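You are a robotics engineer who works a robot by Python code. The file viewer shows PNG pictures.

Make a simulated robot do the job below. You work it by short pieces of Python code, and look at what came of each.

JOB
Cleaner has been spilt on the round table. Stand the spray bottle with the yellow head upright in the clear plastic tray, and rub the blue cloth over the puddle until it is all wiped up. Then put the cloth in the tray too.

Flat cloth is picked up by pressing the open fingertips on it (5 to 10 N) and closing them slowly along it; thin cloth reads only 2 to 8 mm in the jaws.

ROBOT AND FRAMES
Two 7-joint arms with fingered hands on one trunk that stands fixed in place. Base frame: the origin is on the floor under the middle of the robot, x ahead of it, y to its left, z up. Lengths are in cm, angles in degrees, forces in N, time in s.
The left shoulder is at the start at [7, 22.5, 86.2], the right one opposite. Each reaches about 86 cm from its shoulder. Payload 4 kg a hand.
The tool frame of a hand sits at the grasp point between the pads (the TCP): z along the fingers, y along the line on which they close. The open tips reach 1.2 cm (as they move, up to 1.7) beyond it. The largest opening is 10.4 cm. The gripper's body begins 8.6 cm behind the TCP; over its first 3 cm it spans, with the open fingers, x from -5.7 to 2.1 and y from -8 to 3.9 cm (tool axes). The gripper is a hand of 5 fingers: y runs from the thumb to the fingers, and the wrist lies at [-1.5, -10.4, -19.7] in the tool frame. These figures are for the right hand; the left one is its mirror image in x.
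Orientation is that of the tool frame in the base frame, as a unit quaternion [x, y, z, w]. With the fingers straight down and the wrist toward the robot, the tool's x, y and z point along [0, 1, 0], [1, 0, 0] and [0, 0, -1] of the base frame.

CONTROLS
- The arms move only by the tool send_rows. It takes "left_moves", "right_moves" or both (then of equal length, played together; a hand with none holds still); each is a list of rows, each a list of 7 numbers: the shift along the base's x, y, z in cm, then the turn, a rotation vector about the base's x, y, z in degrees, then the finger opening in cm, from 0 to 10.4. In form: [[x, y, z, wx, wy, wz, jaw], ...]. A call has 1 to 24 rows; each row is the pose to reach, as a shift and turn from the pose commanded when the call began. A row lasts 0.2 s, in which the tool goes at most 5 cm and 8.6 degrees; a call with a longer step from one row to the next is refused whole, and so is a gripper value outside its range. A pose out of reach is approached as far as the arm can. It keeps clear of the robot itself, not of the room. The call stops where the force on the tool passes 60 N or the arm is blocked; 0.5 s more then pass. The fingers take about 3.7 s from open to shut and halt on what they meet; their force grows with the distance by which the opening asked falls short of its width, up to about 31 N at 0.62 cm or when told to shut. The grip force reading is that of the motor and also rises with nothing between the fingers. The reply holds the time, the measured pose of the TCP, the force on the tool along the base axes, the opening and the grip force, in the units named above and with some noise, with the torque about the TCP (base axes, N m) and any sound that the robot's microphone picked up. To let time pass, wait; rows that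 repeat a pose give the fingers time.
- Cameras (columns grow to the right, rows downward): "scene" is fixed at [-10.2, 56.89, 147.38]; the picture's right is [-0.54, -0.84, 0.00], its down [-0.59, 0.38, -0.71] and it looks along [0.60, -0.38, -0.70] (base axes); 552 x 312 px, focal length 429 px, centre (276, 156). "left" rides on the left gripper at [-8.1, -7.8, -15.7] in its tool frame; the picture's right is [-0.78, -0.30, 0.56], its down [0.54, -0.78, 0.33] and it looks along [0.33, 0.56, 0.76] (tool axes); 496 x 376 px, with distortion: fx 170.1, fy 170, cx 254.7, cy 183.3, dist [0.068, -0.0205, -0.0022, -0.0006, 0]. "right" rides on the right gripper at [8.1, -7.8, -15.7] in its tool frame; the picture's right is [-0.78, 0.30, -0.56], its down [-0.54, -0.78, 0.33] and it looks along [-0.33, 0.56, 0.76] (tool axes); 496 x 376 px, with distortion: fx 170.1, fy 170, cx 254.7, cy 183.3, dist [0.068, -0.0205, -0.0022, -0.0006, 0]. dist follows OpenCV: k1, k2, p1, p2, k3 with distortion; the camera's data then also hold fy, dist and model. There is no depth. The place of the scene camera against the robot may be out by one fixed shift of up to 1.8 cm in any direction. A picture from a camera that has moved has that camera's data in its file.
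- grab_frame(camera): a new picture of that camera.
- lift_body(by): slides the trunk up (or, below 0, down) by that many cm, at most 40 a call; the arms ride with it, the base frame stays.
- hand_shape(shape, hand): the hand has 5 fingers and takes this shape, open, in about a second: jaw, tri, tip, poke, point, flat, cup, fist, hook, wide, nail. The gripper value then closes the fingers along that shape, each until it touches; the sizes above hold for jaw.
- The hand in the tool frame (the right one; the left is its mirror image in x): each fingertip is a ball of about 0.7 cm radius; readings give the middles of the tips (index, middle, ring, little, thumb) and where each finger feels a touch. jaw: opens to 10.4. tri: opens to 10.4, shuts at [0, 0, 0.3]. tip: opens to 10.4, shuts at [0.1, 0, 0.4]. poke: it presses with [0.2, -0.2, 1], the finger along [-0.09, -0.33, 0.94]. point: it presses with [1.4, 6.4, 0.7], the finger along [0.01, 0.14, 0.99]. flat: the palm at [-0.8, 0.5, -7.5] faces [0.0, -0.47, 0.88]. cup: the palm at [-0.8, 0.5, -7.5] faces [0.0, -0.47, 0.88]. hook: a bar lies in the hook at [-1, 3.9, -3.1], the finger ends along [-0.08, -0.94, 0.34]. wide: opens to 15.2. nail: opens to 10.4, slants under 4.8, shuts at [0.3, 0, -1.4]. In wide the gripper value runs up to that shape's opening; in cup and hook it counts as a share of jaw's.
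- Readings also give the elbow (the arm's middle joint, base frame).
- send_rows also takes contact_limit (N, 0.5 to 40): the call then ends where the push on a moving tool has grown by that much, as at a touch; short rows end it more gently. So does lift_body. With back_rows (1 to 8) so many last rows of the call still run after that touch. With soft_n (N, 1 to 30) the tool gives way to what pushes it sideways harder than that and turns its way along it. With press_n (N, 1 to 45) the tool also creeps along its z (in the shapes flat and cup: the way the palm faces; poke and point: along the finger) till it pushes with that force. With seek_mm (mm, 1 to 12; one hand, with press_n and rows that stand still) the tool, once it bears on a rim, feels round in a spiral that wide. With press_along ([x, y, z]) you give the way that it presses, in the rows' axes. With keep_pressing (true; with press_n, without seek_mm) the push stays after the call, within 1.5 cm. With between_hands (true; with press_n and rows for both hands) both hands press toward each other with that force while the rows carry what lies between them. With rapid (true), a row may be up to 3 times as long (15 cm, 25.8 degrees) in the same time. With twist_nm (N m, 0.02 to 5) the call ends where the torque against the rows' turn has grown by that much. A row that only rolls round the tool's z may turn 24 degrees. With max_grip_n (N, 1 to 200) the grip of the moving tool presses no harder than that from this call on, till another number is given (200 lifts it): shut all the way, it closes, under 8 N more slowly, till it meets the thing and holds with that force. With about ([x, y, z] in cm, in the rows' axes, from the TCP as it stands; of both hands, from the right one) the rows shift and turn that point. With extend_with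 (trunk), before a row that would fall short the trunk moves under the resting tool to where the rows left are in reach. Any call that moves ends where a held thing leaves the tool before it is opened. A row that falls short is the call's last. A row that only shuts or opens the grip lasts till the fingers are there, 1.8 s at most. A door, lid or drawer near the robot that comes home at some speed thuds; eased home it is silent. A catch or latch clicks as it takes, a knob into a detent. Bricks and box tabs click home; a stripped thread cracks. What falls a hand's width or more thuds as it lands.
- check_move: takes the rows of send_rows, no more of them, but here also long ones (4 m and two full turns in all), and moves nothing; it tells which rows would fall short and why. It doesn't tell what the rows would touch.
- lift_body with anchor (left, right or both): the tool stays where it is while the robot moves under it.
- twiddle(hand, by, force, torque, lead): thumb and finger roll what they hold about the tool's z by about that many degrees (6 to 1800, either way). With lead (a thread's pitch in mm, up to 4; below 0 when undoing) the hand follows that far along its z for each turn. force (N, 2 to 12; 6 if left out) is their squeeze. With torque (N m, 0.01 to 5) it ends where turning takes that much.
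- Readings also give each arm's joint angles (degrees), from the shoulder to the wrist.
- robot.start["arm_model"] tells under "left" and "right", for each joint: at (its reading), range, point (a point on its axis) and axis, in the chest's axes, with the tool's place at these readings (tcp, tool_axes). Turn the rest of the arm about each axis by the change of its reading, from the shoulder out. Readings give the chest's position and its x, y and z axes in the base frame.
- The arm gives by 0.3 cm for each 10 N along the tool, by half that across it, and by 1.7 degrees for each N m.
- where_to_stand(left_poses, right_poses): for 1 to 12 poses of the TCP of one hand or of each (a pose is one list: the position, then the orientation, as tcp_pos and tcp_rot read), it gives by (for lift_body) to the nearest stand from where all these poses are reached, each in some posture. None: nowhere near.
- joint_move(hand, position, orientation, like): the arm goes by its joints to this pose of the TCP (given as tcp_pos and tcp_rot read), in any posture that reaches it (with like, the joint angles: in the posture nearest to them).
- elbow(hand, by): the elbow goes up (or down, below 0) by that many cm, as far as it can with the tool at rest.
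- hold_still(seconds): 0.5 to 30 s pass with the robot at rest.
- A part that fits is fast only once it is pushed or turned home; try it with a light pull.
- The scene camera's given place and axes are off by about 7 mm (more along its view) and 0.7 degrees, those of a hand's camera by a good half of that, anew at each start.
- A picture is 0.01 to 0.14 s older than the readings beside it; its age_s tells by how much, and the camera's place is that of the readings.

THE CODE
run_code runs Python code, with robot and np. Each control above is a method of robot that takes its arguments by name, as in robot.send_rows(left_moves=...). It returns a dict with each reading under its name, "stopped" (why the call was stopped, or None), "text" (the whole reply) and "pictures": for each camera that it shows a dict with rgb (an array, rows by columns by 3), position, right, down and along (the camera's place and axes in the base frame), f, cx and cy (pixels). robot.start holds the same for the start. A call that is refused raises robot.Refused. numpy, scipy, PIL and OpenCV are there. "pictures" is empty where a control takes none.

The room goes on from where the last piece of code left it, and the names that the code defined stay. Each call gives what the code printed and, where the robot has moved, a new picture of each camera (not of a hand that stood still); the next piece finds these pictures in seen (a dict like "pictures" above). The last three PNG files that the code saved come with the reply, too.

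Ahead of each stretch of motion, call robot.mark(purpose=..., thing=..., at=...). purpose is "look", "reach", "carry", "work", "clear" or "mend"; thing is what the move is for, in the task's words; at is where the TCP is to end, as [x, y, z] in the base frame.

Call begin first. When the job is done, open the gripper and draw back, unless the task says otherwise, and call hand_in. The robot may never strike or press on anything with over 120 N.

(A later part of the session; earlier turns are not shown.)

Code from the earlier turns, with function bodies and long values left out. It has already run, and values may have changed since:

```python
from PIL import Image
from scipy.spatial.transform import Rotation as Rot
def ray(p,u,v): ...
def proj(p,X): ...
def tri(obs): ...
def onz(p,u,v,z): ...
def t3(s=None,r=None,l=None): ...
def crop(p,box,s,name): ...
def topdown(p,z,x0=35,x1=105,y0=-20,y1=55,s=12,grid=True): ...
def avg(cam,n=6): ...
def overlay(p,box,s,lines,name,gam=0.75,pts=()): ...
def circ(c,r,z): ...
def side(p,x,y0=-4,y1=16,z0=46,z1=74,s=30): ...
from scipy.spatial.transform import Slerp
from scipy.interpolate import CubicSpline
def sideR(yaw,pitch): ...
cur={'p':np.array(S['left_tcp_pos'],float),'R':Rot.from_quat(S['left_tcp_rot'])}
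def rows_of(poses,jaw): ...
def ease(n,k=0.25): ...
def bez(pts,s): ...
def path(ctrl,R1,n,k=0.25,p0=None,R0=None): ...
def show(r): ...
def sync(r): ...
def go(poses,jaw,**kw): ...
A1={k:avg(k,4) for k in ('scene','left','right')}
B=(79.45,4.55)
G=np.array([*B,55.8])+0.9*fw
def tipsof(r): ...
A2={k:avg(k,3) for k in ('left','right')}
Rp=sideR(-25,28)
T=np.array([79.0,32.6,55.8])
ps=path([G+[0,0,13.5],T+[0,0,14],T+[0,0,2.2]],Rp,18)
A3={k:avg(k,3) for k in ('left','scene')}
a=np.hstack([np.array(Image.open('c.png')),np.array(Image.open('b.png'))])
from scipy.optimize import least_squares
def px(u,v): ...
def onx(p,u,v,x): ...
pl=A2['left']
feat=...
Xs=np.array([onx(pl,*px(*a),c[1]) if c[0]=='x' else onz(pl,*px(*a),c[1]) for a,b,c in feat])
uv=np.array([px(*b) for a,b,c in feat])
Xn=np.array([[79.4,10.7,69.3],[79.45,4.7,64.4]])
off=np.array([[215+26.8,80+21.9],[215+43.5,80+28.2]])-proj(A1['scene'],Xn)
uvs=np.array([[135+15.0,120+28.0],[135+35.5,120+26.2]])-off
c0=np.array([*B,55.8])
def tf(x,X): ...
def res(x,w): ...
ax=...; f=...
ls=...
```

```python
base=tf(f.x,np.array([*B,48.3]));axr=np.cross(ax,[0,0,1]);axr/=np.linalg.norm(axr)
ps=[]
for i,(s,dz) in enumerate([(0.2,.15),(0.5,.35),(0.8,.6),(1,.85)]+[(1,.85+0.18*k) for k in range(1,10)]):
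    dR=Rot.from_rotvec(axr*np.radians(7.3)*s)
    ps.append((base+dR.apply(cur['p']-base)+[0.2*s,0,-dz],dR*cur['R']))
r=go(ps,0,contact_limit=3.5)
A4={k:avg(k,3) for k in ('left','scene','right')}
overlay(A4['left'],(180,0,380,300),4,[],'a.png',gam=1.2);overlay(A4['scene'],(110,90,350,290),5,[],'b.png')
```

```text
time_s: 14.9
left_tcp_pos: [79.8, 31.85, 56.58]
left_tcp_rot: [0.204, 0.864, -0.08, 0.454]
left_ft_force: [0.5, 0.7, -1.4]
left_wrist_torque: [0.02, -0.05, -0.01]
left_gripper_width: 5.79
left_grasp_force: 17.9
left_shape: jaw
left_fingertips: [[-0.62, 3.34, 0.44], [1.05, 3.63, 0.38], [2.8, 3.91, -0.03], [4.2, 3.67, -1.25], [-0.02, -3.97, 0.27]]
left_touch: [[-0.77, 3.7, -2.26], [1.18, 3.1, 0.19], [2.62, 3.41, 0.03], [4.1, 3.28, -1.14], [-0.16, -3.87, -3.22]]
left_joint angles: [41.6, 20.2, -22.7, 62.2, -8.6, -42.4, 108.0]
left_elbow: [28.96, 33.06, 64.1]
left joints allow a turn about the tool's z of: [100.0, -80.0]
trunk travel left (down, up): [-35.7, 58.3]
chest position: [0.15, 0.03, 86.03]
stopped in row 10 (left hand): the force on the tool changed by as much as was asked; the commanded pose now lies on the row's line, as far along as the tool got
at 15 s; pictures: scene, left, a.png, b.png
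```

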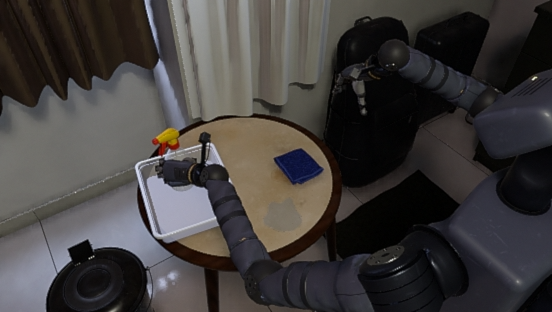

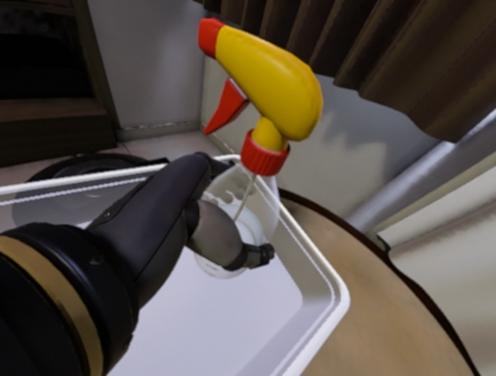

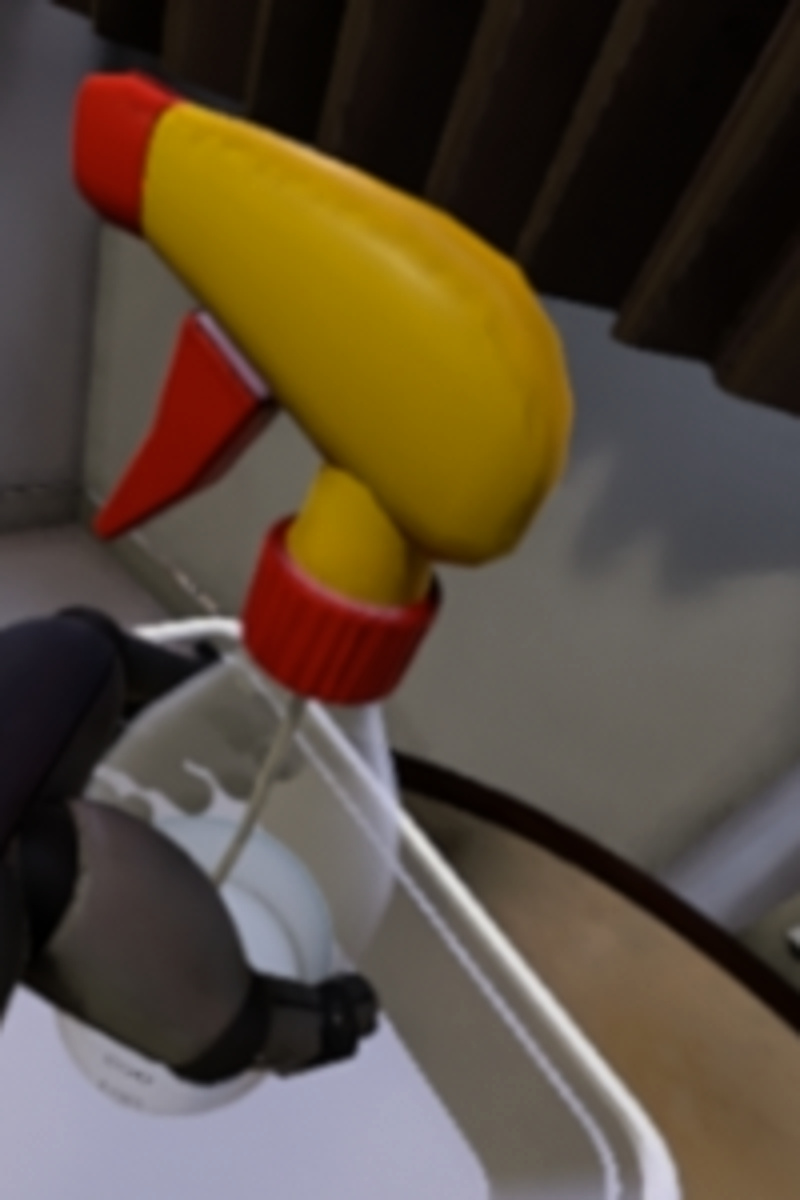

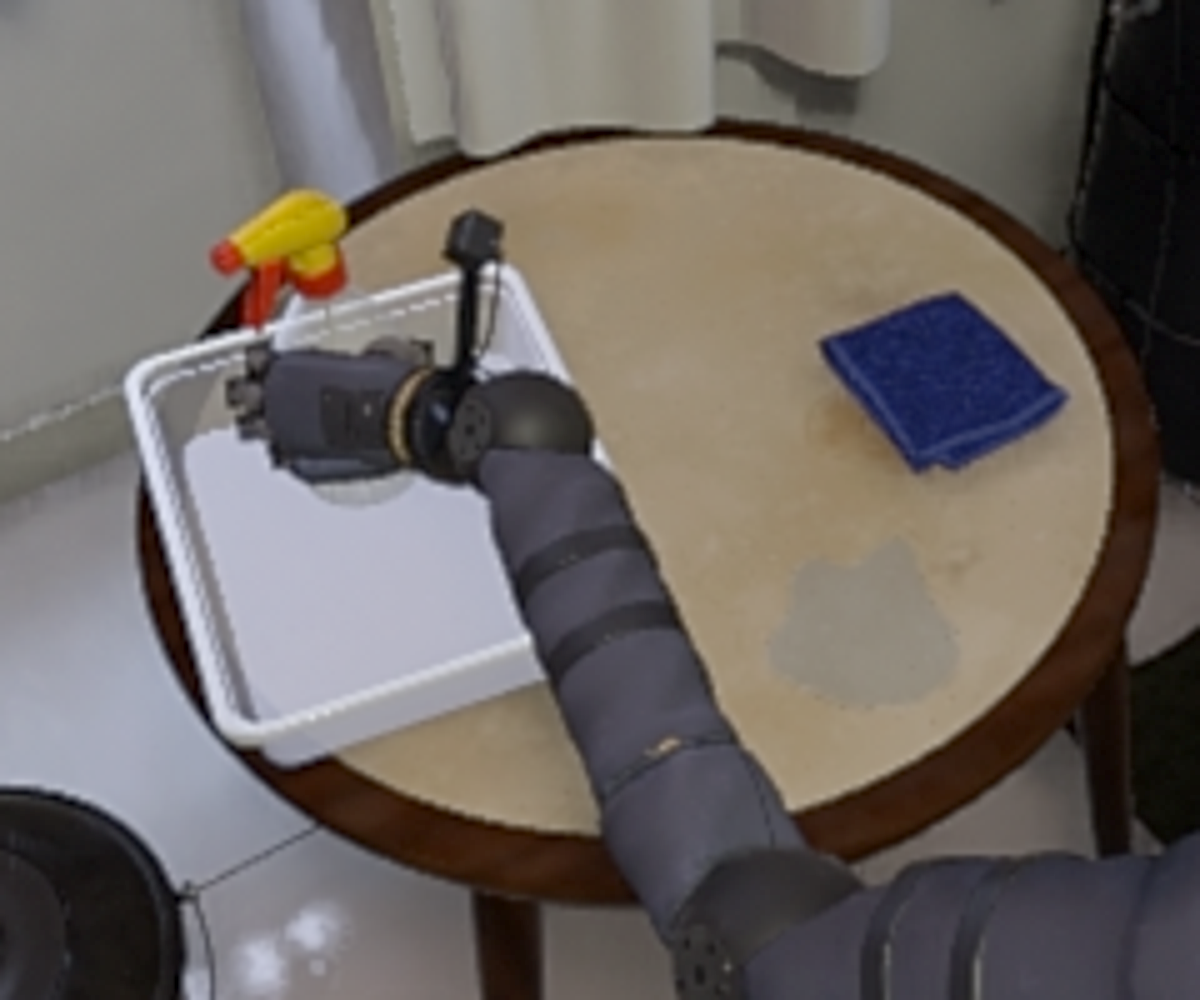

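```python
fw2=cur['R'].apply([0,0,1]);fw2[2]=0;fw2/=np.linalg.norm(fw2)
back=cur['p']-11*fw2+[0,0,4.5]
robot.mark(purpose='clear',thing='spray bottle with the yellow head',at=[float(a) for a in back])
r=go([(cur['p'],cur['R'])],10.4)
A5={k:avg(k,3) for k in ('left','scene','right')}
overlay(A5['left'],(180,0,380,300),4,[],'a.png',gam=1.0);overlay(A5['scene'],(110,90,350,290),5,[],'b.png')
print(fw2,back,cur['R'].as_matrix().round(2))
```

```text
time_s: 16.6
left_tcp_pos: [79.8, 31.86, 56.56]
left_tcp_rot: [0.203, 0.863, -0.08, 0.455]
left_ft_force: [0.1, 0.4, -0.2]
left_mean force: [-0.04, -0.16, -0.03]
left_wrist_torque: [0.0, -0.01, -0.02]
left_gripper_width: 10.16
left_grasp_force: 0.0
left_shape: jaw
left_fingertips: [[-0.65, 5.98, 0.28], [1.11, 5.9, 0.38], [2.72, 6.0, 0.16], [4.34, 5.62, -1.72], [0.02, -5.92, 0.19]]
left_joint angles: [41.6, 20.2, -22.6, 62.0, -8.6, -42.4, 108.0]
left_elbow: [28.96, 33.06, 64.1]
left joints allow a turn about the tool's z of: [100.0, -80.0]
trunk travel left (down, up): [-35.7, 58.3]
chest position: [0.14, 0.02, 86.03]
[ 0.91859511 -0.39519998  0.        ] [69.69545378 36.19719976 61.08      ] [[-0.5   0.42  0.75]
 [ 0.28  0.9  -0.32]
 [-0.82  0.05 -0.58]]
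at 17 s; pictures: scene, left, a.png, b.png
```

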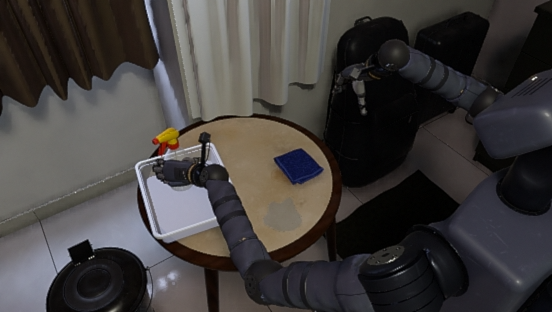

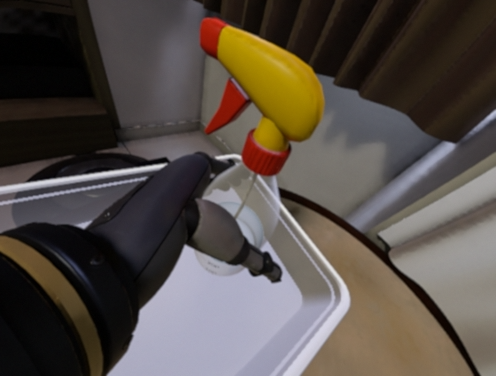

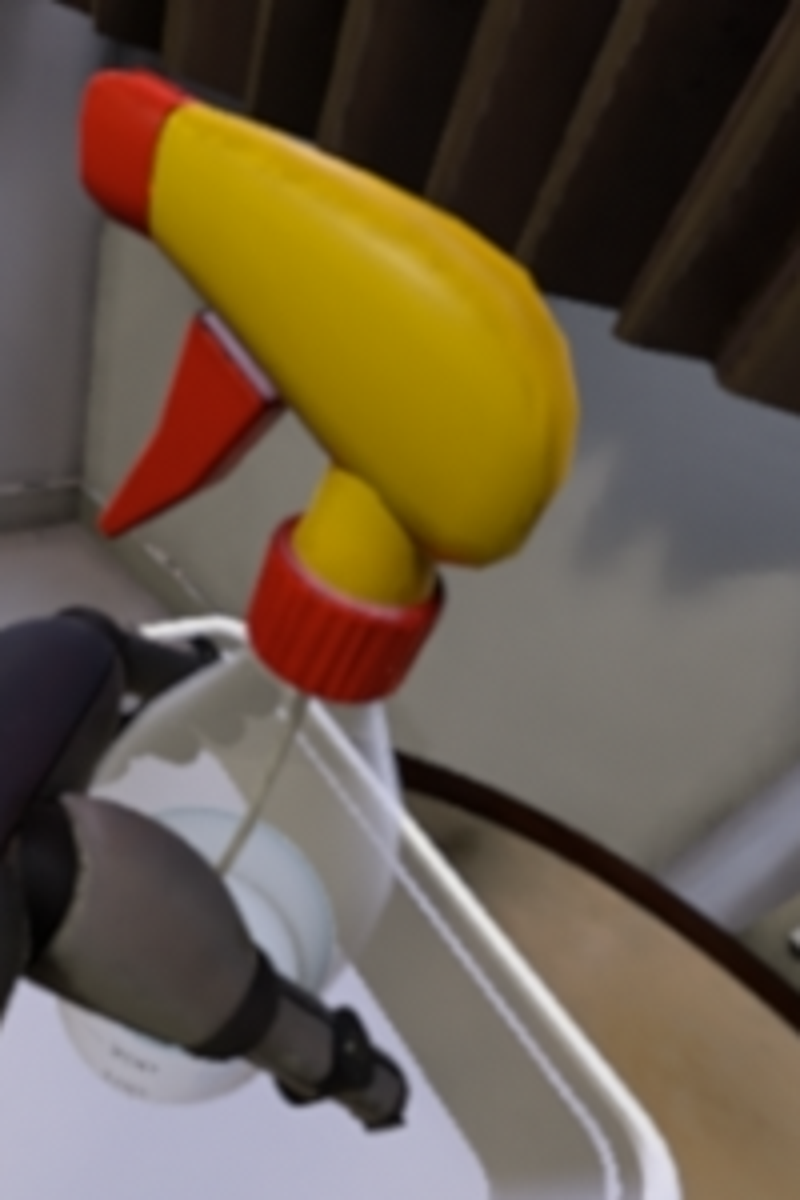

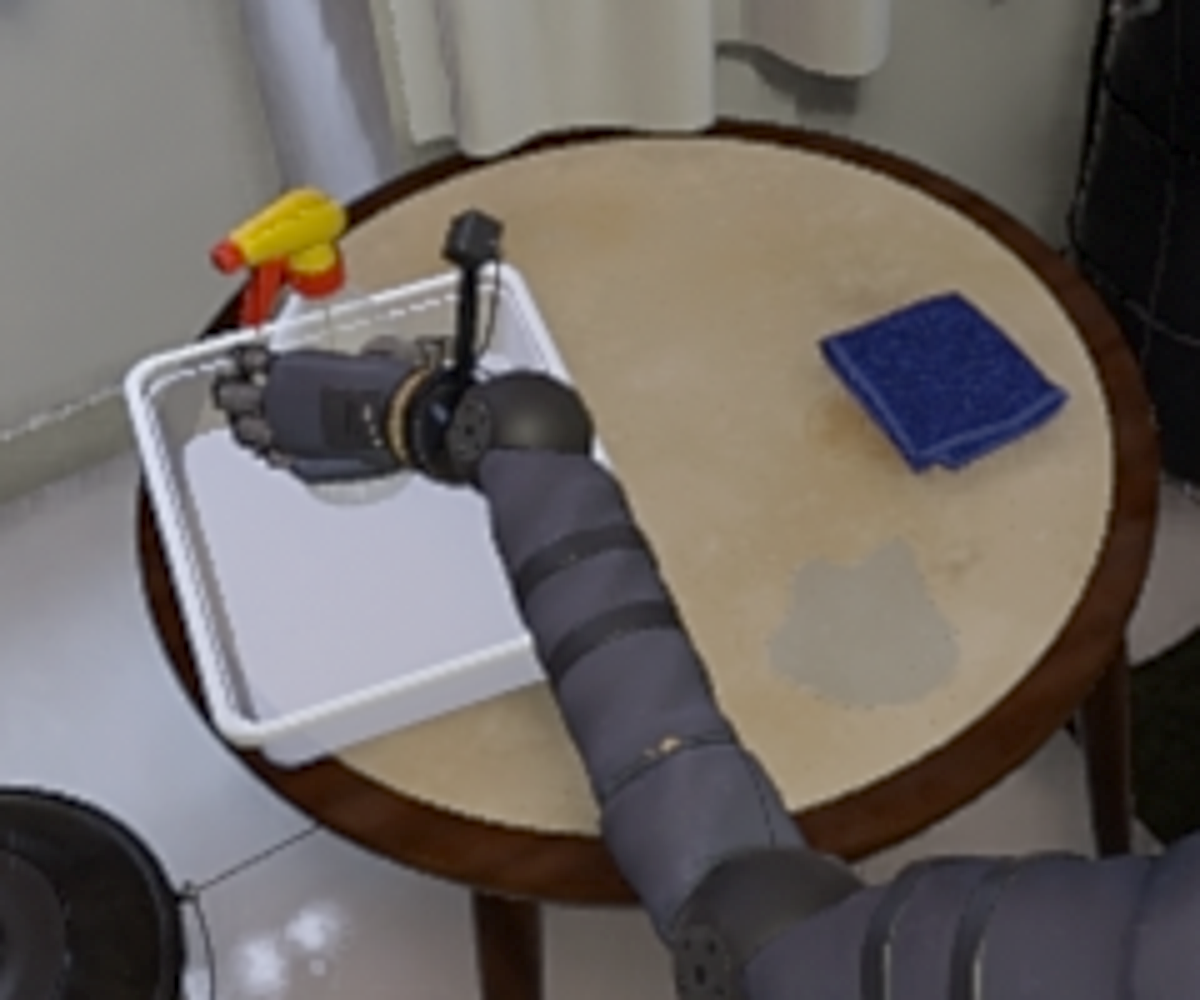

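```python
from scipy.interpolate import PchipInterpolator
def downR(yaw):
    a=np.radians(yaw);y=np.array([np.cos(a),np.sin(a),0]);z=np.array([0,0,-1.]);return Rot.from_matrix(np.stack([np.cross(y,z),y,z],1))
Rc=downR(-8);C=np.array([64.7,-0.9,52.2])
p0=cur['p'].copy();fw2=np.array([np.cos(np.radians(-24.5)),np.sin(np.radians(-24.5)),0])
wp=np.array([p0,p0-4*fw2+[0,0,0.7],p0-8.5*fw2+[0,0,2.4],[66,35.5,61.5],[62.5,28,62],[62.5,16,60],[63.8,4,56.5],C])
d=np.r_[0,np.cumsum(np.linalg.norm(np.diff(wp,axis=0),axis=1))];sp=CubicSpline(d,wp)
sl=Slerp([0,1],Rot.concatenate([cur['R'],Rc]))
ps=[];js=[]
for s in ease(24,0.17)*d[-1]:
    t=np.clip((s-12)/(d[-1]-13),0,1);t=0.6*t+0.4*t*t*(3-2*t);ps.append((sp(s),sl(t)));js.append(10.4-2.4*np.clip((t-0.3)/0.5,0,1))
hp=np.array([[-.6,6,.3],[1.1,6.2,.3],[2.8,6.2,0],[4.3,5.8,-1.9],[0,-6,.2],[0,-5.5,-3],[-.8,6,-3],[-1.2,3.3,-7],[4.5,3.3,-7]])
prevR=cur['R'];pp=p0
for (p,R),j in zip(ps,js):
    W=p+R.apply(hp)
    print(p.round(1),'step',round(np.linalg.norm(p-pp),1),round(np.degrees((R*prevR.inv()).magnitude()),1),'bottle',round((np.linalg.norm(W[:,:2]-[78.2,33.1],axis=1)-3.9-.8).min(),1),'trig',round(np.linalg.norm(W-[76.5,37.8,63.6],axis=1).min(),1),'low',round(W[:,2].min(),1),'cam',(p+R.apply([-8.1,-7.8,-15.7])).round(0),'wr',(p+R.apply([1.5,-10.4,-19.7])).round(0));prevR=R;pp=p
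print(robot.check_move(left_moves=rows_of(ps,js))['text'])
print(robot.check_move(left_moves=rows_of(ps[3::4]+[(q,Rc) for q in ([64.7,-.9,49],[56,8,49],[44,8,49],[44,21,49],[57,18,49],[55,20,64],[66,35,64],[66,35,51])],8))['text'])
```

```text
[79.5 32.  56.6] step 0.4 0.0 bottle -0.4 trig 2.1 low 54.5 cam [68. 28. 72.] wr [59. 29. 66.]
[78.5 32.4 56.7] step 1.0 0.0 bottle 0.4 trig 2.2 low 54.6 cam [67. 28. 72.] wr [59. 30. 66.]
[77.  33.1 57. ] step 1.7 0.0 bottle 0.8 trig 3.1 low 54.9 cam [66. 29. 72.] wr [57. 30. 67.]
[75.  34.1 57.7] step 2.3 0.0 bottle 1.4 trig 4.1 low 55.5 cam [64. 30. 73.] wr [55. 31. 67.]
[72.7 35.1 58.7] step 2.8 0.0 bottle 2.9 trig 5.0 low 56.6 cam [62. 31. 74.] wr [53. 33. 68.]
[70.1 35.9 59.9] step 3.0 0.0 bottle 4.7 trig 5.6 low 57.7 cam [59. 32. 75.] wr [50. 33. 69.]
[67.4 36.  61. ] step 2.9 2.3 bottle 6.2 trig 6.9 low 59.0 cam [57. 32. 76.] wr [48. 34. 71.]
[65.3 35.  61.7] step 2.5 4.4 bottle 6.8 trig 8.0 low 60.1 cam [54. 31. 77.] wr [46. 33. 72.]
[63.8 32.8 62.1] step 2.7 5.1 bottle 6.6 trig 8.9 low 60.7 cam [53. 28. 78.] wr [44. 32. 73.]
[62.9 29.9 62.1] step 3.0 5.7 bottle 6.4 trig 10.1 low 61.0 cam [52. 25. 78.] wr [44. 30. 74.]
[62.3 26.9 61.9] step 3.0 6.2 bottle 6.8 trig 11.9 low 60.8 cam [52. 22. 78.] wr [44. 28. 74.]
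[62.1 24.1 61.5] step 2.9 6.5 bottle 7.8 trig 13.7 low 60.3 cam [52. 19. 77.] wr [44. 26. 75.]
[62.1 21.4 61.1] step 2.7 6.8 bottle 8.9 trig 15.3 low 59.8 cam [52. 16. 77.] wr [45. 24. 75.]
[62.3 18.7 60.6] step 2.7 6.9 bottle 10.0 trig 16.8 low 59.3 cam [53. 14. 77.] wr [46. 22. 75.]
[62.5 16.1 60. ] step 2.7 6.9 bottle 11.4 trig 18.7 low 58.8 cam [53. 11. 76.] wr [47. 19. 76.]
[62.7 13.4 59.5] step 2.8 6.8 bottle 13.1 trig 20.9 low 58.3 cam [54.  8. 75.] wr [48. 17. 76.]
[63.  10.6 58.9] step 2.8 6.5 bottle 15.2 trig 23.5 low 57.9 cam [54.  5. 75.] wr [49. 14. 76.]
[63.3  8.  58.2] step 2.8 6.2 bottle 17.6 trig 26.3 low 57.3 cam [54.  2. 74.] wr [50. 12. 76.]
[63.6  5.4 57.2] step 2.8 5.7 bottle 20.1 trig 28.9 low 56.5 cam [55. -1. 73.] wr [52.  9. 76.]
[63.9  3.  55.9] step 2.7 5.1 bottle 22.6 trig 31.4 low 55.4 cam [55. -4. 72.] wr [53.  6. 75.]
[64.3  1.2 54.5] step 2.3 3.8 bottle 24.6 trig 33.5 low 54.2 cam [55. -6. 70.] wr [54.  4. 74.]
[64.5 -0.  53.3] step 1.7 2.4 bottle 25.8 trig 34.9 low 53.0 cam [56. -7. 69.] wr [54.  3. 73.]
[64.6 -0.7 52.5] step 1.1 0.5 bottle 26.5 trig 35.6 low 52.2 cam [56. -8. 68.] wr [55.  2. 72.]
[64.7 -0.9 52.2] step 0.4 0.0 bottle 26.7 trig 35.9 low 51.9 cam [56. -8. 68.] wr [55.  2. 72.]
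every row is in reach
left fingertips at the last pose, as now bent (base frame): [[70.5, -2.2, 51.8], [70.8, -0.5, 51.6], [71.1, 1.1, 51.9], [70.9, 2.7, 53.8], [58.9, 0.0, 51.9]]
every row is in reach
left fingertips at the last pose, as now bent (base frame): [[71.8, 33.7, 50.6], [72.1, 35.4, 50.4], [72.4, 37.0, 50.7], [72.2, 38.6, 52.6], [60.2, 35.9, 50.7]]
at 17 s; pictures: scene
```

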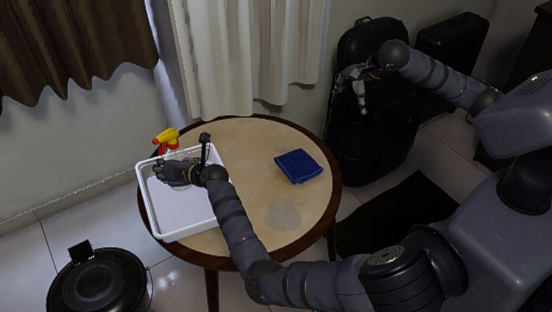

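```python
robot.mark(purpose='reach',thing='blue cloth',at=[64.7,-0.9,50.0])
r=go(ps,js)
A6={k:avg(k,3) for k in ('left','scene','right')}
tp=tipsof(r);dn=[np.array([t,[t[0],t[1],49.2]]) for t in tp]
overlay(A6['left'],(100,60,400,340),4,dn,'a.png',pts=tp);overlay(A6['scene'],(110,90,350,290),5,[],'b.png');overlay(A6['right'],(0,50,250,300),4,dn,'c.png',pts=tp)
```

```text
time_s: 22.4
left_tcp_pos: [64.66, -0.82, 52.06]
left_tcp_rot: [0.752, 0.659, -0.002, 0.0]
left_ft_force: [0.1, 0.6, -0.3]
left_wrist_torque: [0.03, -0.03, 0.01]
left_gripper_width: 7.92
left_grasp_force: 0.1
left_shape: jaw
left_fingertips: [[-0.68, 4.72, 0.37], [1.11, 4.69, 0.44], [2.83, 4.74, 0.14], [4.17, 4.88, -1.49], [0.03, -4.68, 0.25]]
left_joint angles: [54.5, 8.2, -59.3, 73.5, 22.9, -73.0, 46.1]
left_elbow: [33.97, 25.43, 67.94]
left joints allow a turn about the tool's z of: [90.0, -70.0]
trunk travel left (down, up): [-35.7, 58.3]
chest position: [0.14, 0.02, 85.98]
at 22 s; pictures: scene, left, a.png, b.png, c.png
```

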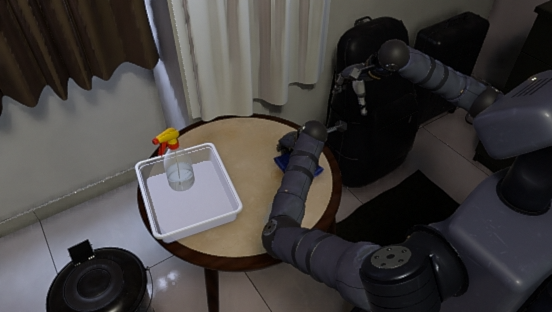

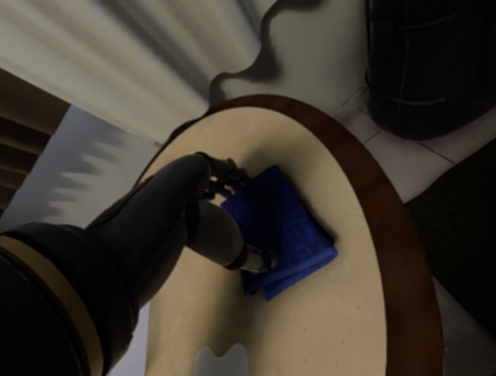

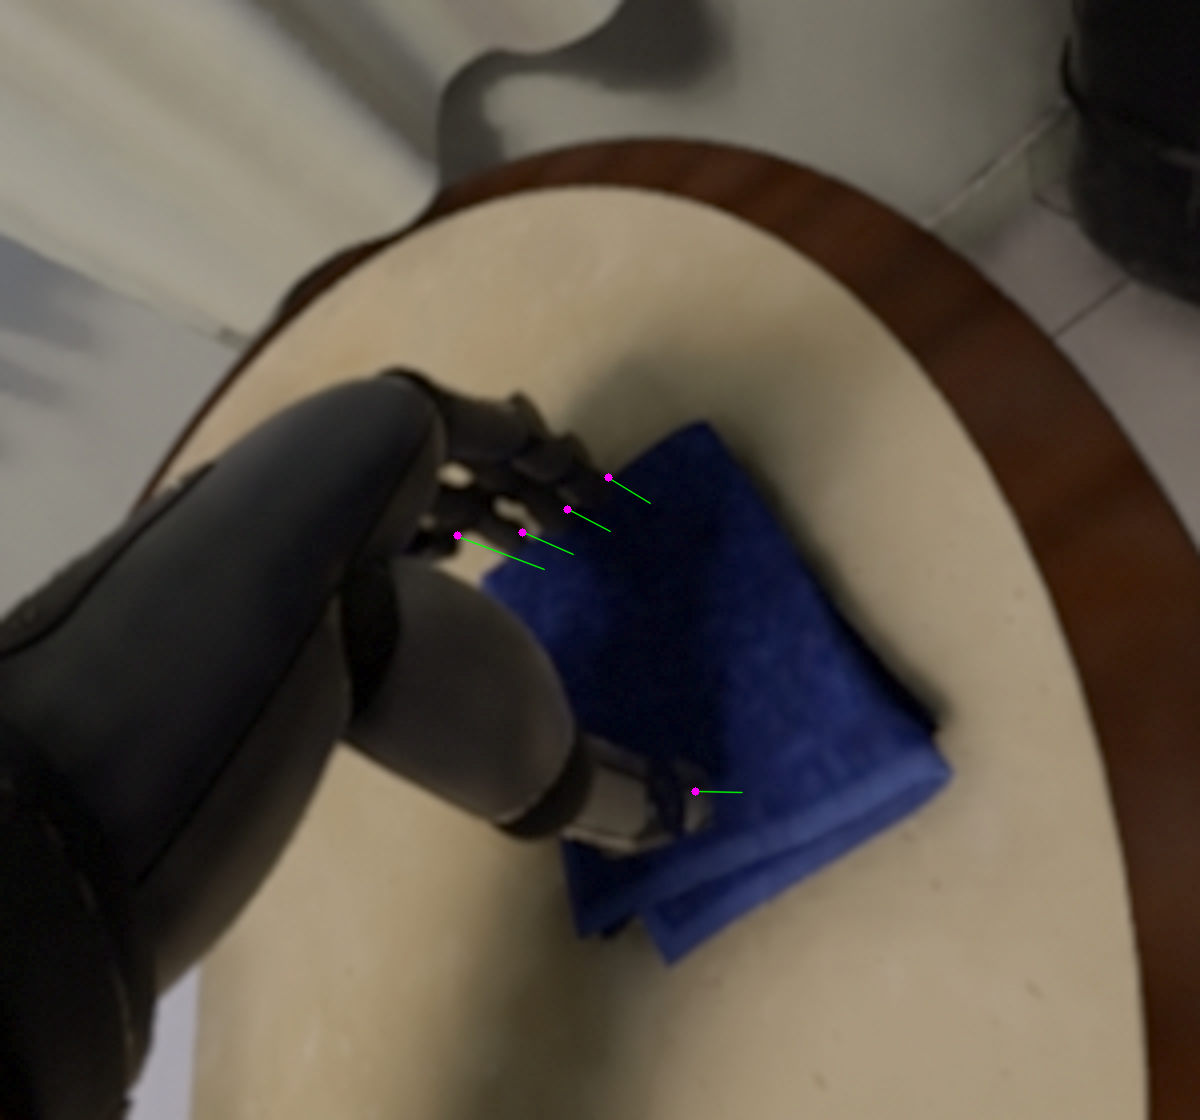

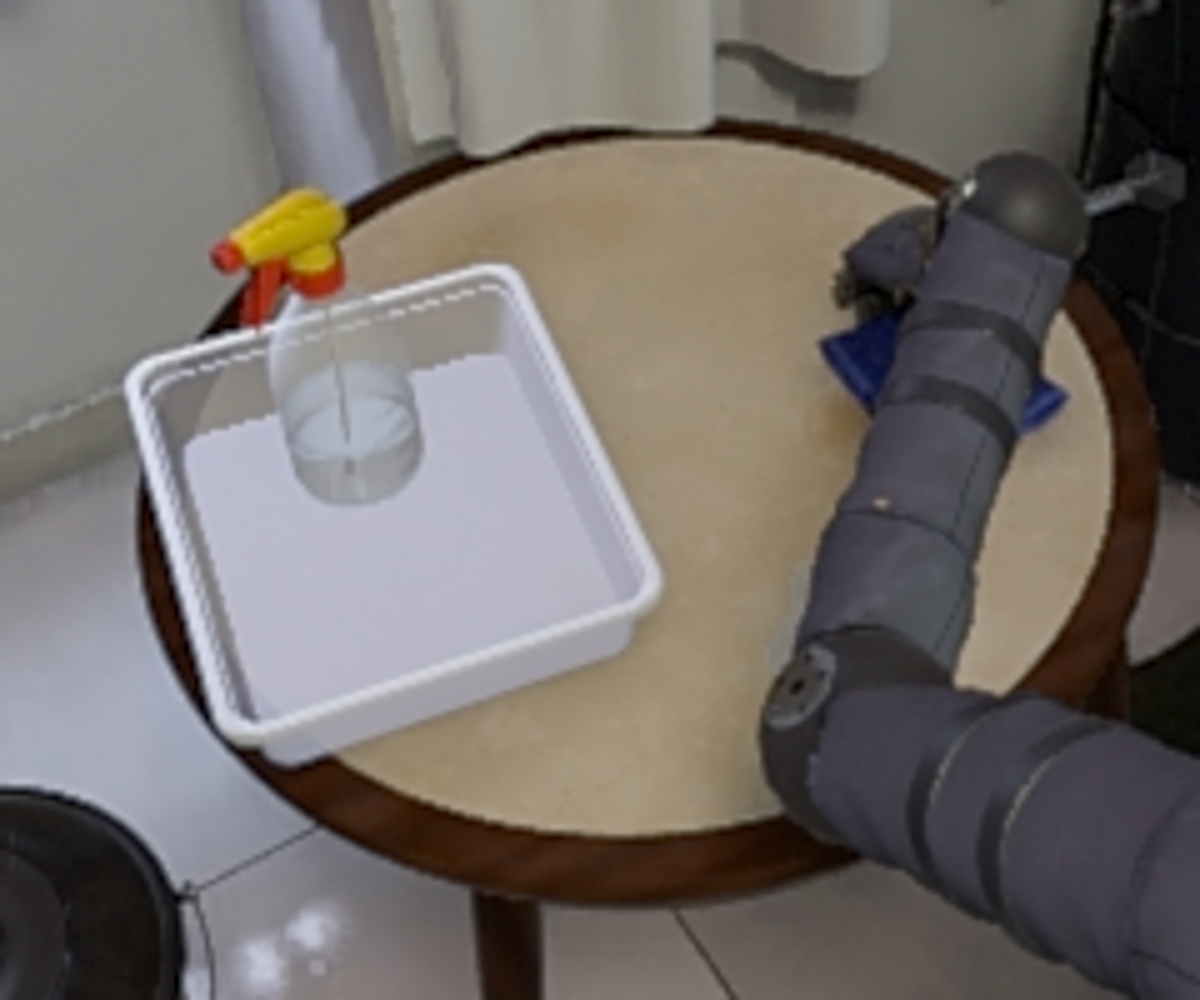

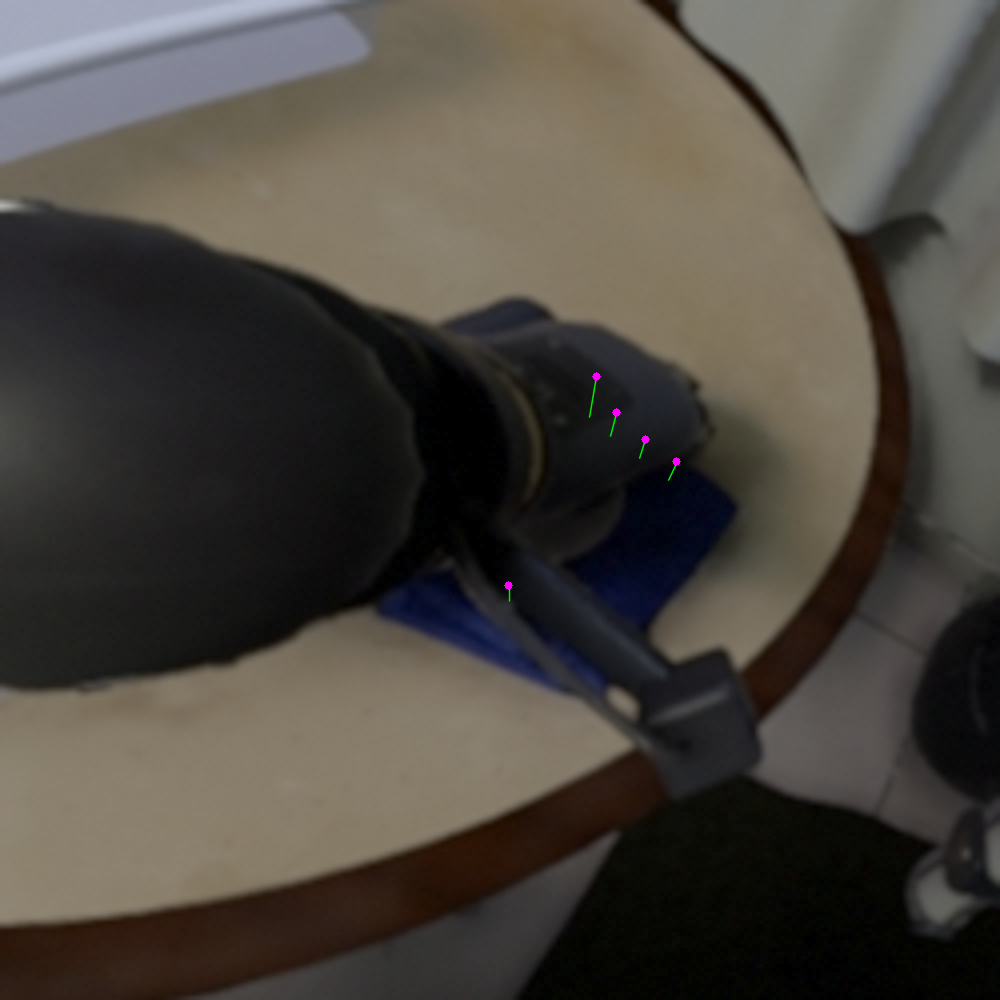

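```python
ps=[(np.array([64.7-0.25*min(1,(i+1)/3),-0.9,z]),Rc) for i,z in enumerate([51.7,51.2,50.8,50.5,50.2,49.95,49.7,49.45,49.2,48.95,48.7])]
r=go(ps,7.3,contact_limit=5)
A6={k:avg(k,3) for k in ('left',)}
overlay(A6['left'],(150,100,400,340),4,[],'a.png',gam=0.6)
```

```text
time_s: 24.1
left_tcp_pos: [64.67, -0.83, 50.71]
left_tcp_rot: [0.752, 0.659, 0.001, 0.003]
left_ft_force: [-0.1, -0.2, 2.6]
left_wrist_torque: [-0.01, -0.06, 0.0]
left_gripper_width: 7.58
left_grasp_force: 0.1
left_shape: jaw
left_fingertips: [[-0.69, 4.42, 0.29], [1.1, 4.27, 0.46], [2.66, 4.53, -0.05], [4.19, 4.48, -1.49], [0.03, -4.68, 0.25]]
left_joint angles: [53.5, 7.9, -59.6, 72.6, 21.8, -71.5, 46.3]
left_elbow: [34.15, 25.1, 67.3]
left joints allow a turn about the tool's z of: [90.0, -70.0]
trunk travel left (down, up): [-35.6, 58.4]
chest position: [0.1, 0.02, 85.98]
stopped in row 6 (left hand): the force on the tool changed by as much as was asked; the commanded pose now lies on the row's line, as far along as the tool got
at 24 s; pictures: scene, left, a.png
```

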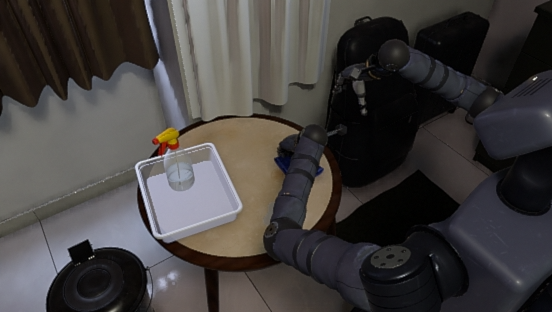

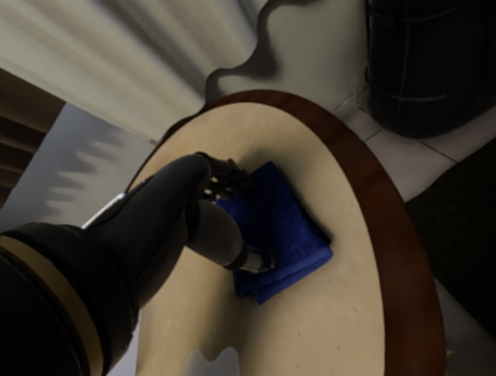

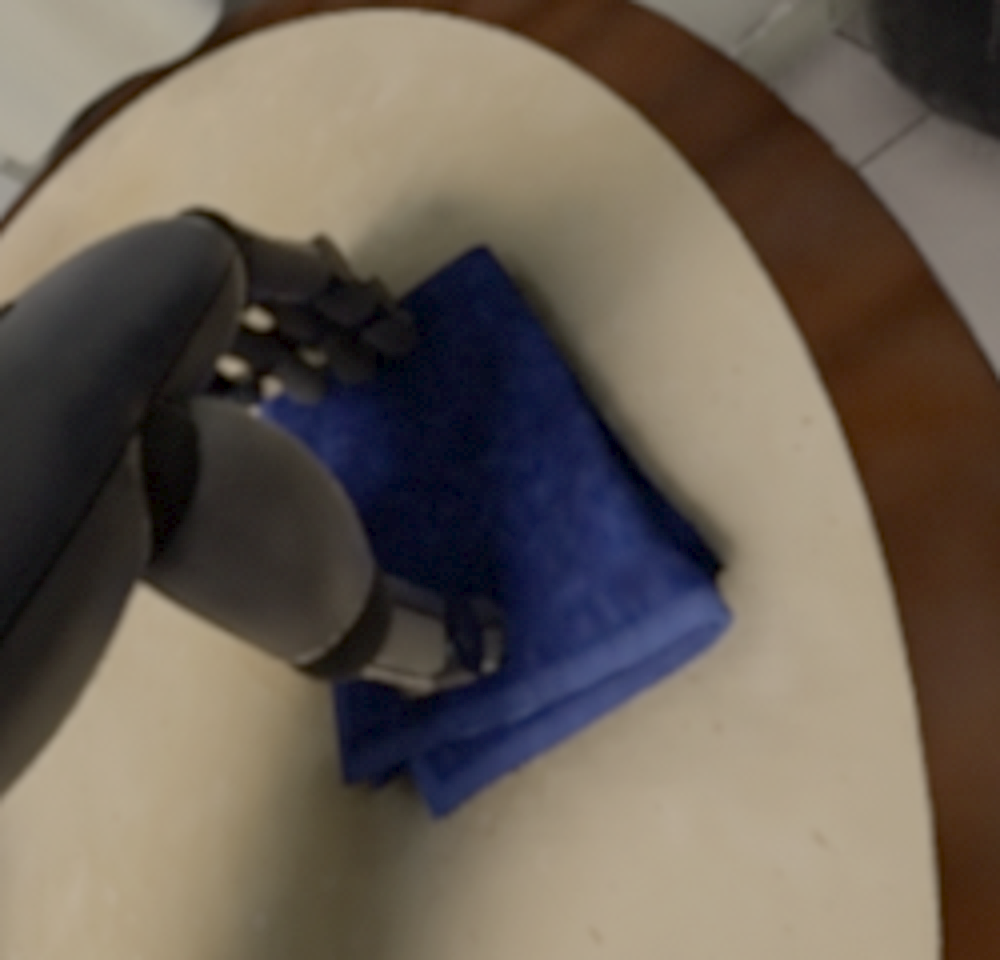

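```python
js=[7.3]*3+list(np.linspace(6.85,0,16))+[0,0]
r=go([(cur['p'],cur['R'])]*len(js),js,press_n=8,max_grip_n=25)
A7={k:avg(k,3) for k in ('left','scene','right')}
overlay(A7['left'],(150,100,400,340),4,[],'a.png',gam=0.6);overlay(A7['scene'],(250,110,350,210),8,[],'b.png');overlay(A7['right'],(50,100,220,260),5,[],'c.png',gam=0.6)
```

```text
time_s: 31.2
left_tcp_pos: [64.61, -0.88, 50.66]
left_tcp_rot: [0.753, 0.658, 0.001, 0.006]
left_ft_force: [1.5, -0.6, 8.5]
left_mean force: [0.76, -0.06, 7.25]
left_wrist_torque: [-0.01, -0.08, -0.03]
left_gripper_width: 1.55
left_grasp_force: 25.2
left_shape: jaw
left_fingertips: [[-0.63, 1.73, 0.44], [1.05, 1.74, 0.36], [2.79, 1.25, 0.12], [4.33, 1.15, -1.2], [-0.28, -0.97, 0.09]]
left_joint angles: [53.1, 8.0, -59.6, 72.7, 21.4, -70.9, 46.4]
left_elbow: [33.86, 25.75, 67.22]
left joints allow a turn about the tool's z of: [90.0, -70.0]
trunk travel left (down, up): [-35.6, 58.4]
chest position: [-0.08, 0.03, 86.11]
at 31 s; pictures: scene, left, a.png, b.png, c.png
```

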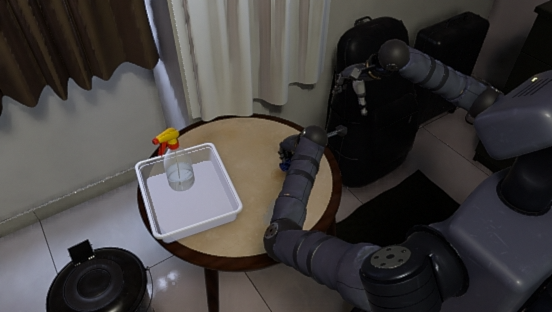

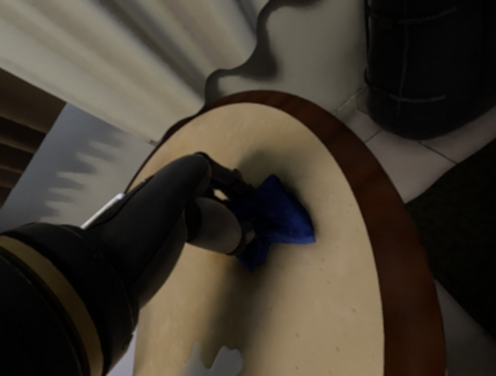

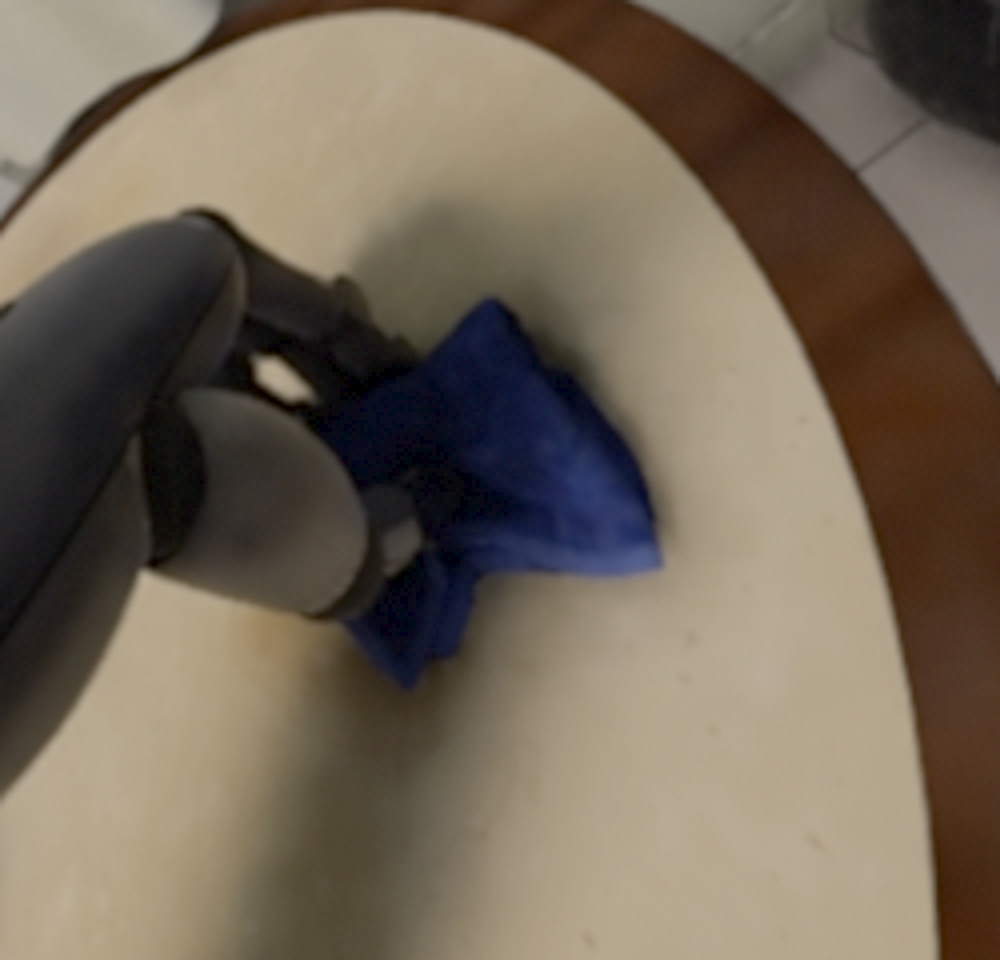

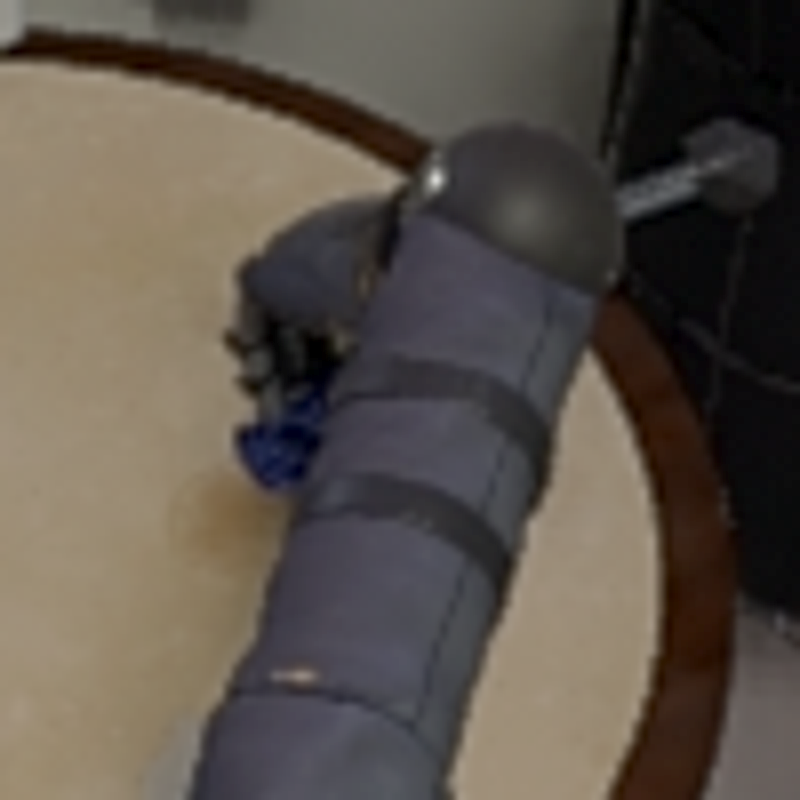

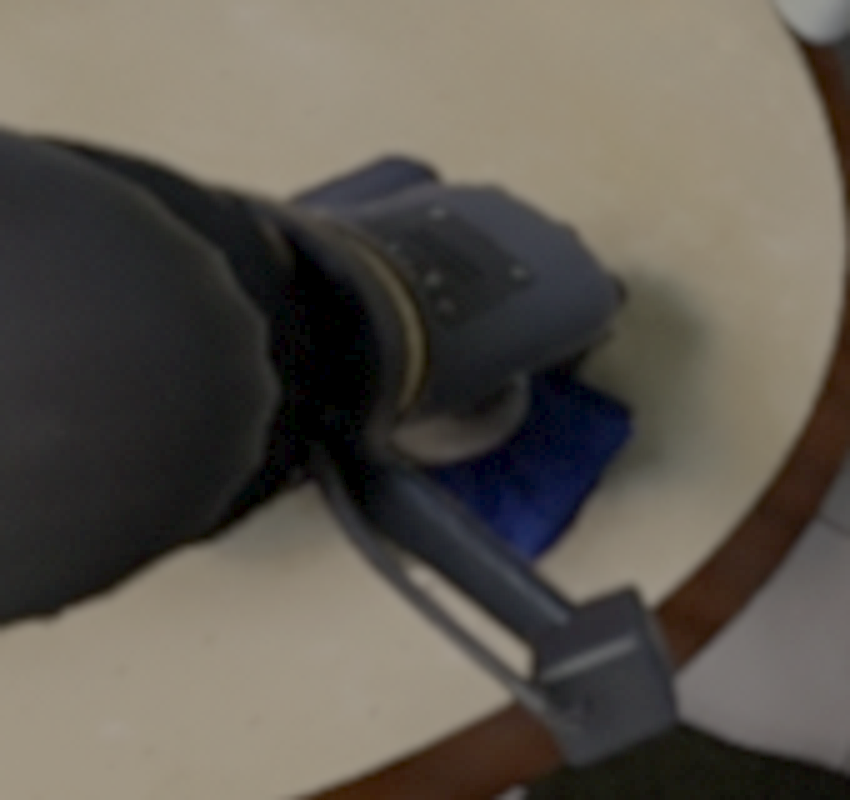

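```python
W0=np.array([57.5,8.7,50.9])
robot.mark(purpose='carry',thing='blue cloth',at=[float(a) for a in W0])
ps=path([cur['p']+[0,0,5],W0+[0,0,5],W0],Rc,10,k=0.3)
r=go(ps,0)
def look(tag=''):
    A={k:avg(k,4) for k in ('left','scene','right')}
    overlay(A['left'],(100,80,440,376),3,[],'a.png',gam=0.6)
    ims=[(255*(topdown(A[k],48.3,38,66,0,28,s=19)/255.)**0.8).astype(np.uint8) for k in A]
    Image.fromarray(np.hstack(ims)).save('b.png');return A
A8=look()
```

```text
time_s: 33.7
left_tcp_pos: [57.24, 8.79, 50.78]
left_tcp_rot: [0.756, 0.654, -0.001, -0.001]
left_ft_force: [-1.4, -0.8, 7.6]
left_wrist_torque: [-0.02, -0.03, -0.08]
left_gripper_width: 1.54
left_grasp_force: 24.7
left_shape: jaw
left_fingertips: [[-0.64, 1.57, 0.44], [1.11, 1.65, 0.45], [2.73, 1.22, 0.16], [4.33, 1.15, -1.2], [-0.28, -0.97, 0.09]]
left_joint angles: [44.1, 27.0, -56.6, 99.0, 24.2, -76.7, 47.5]
left_elbow: [28.77, 36.24, 65.19]
left joints allow a turn about the tool's z of: [150.0, -150.0]
trunk travel left (down, up): [-35.6, 58.4]
chest position: [-0.08, 0.03, 86.09]
at 34 s; pictures: scene, left, a.png, b.png
```

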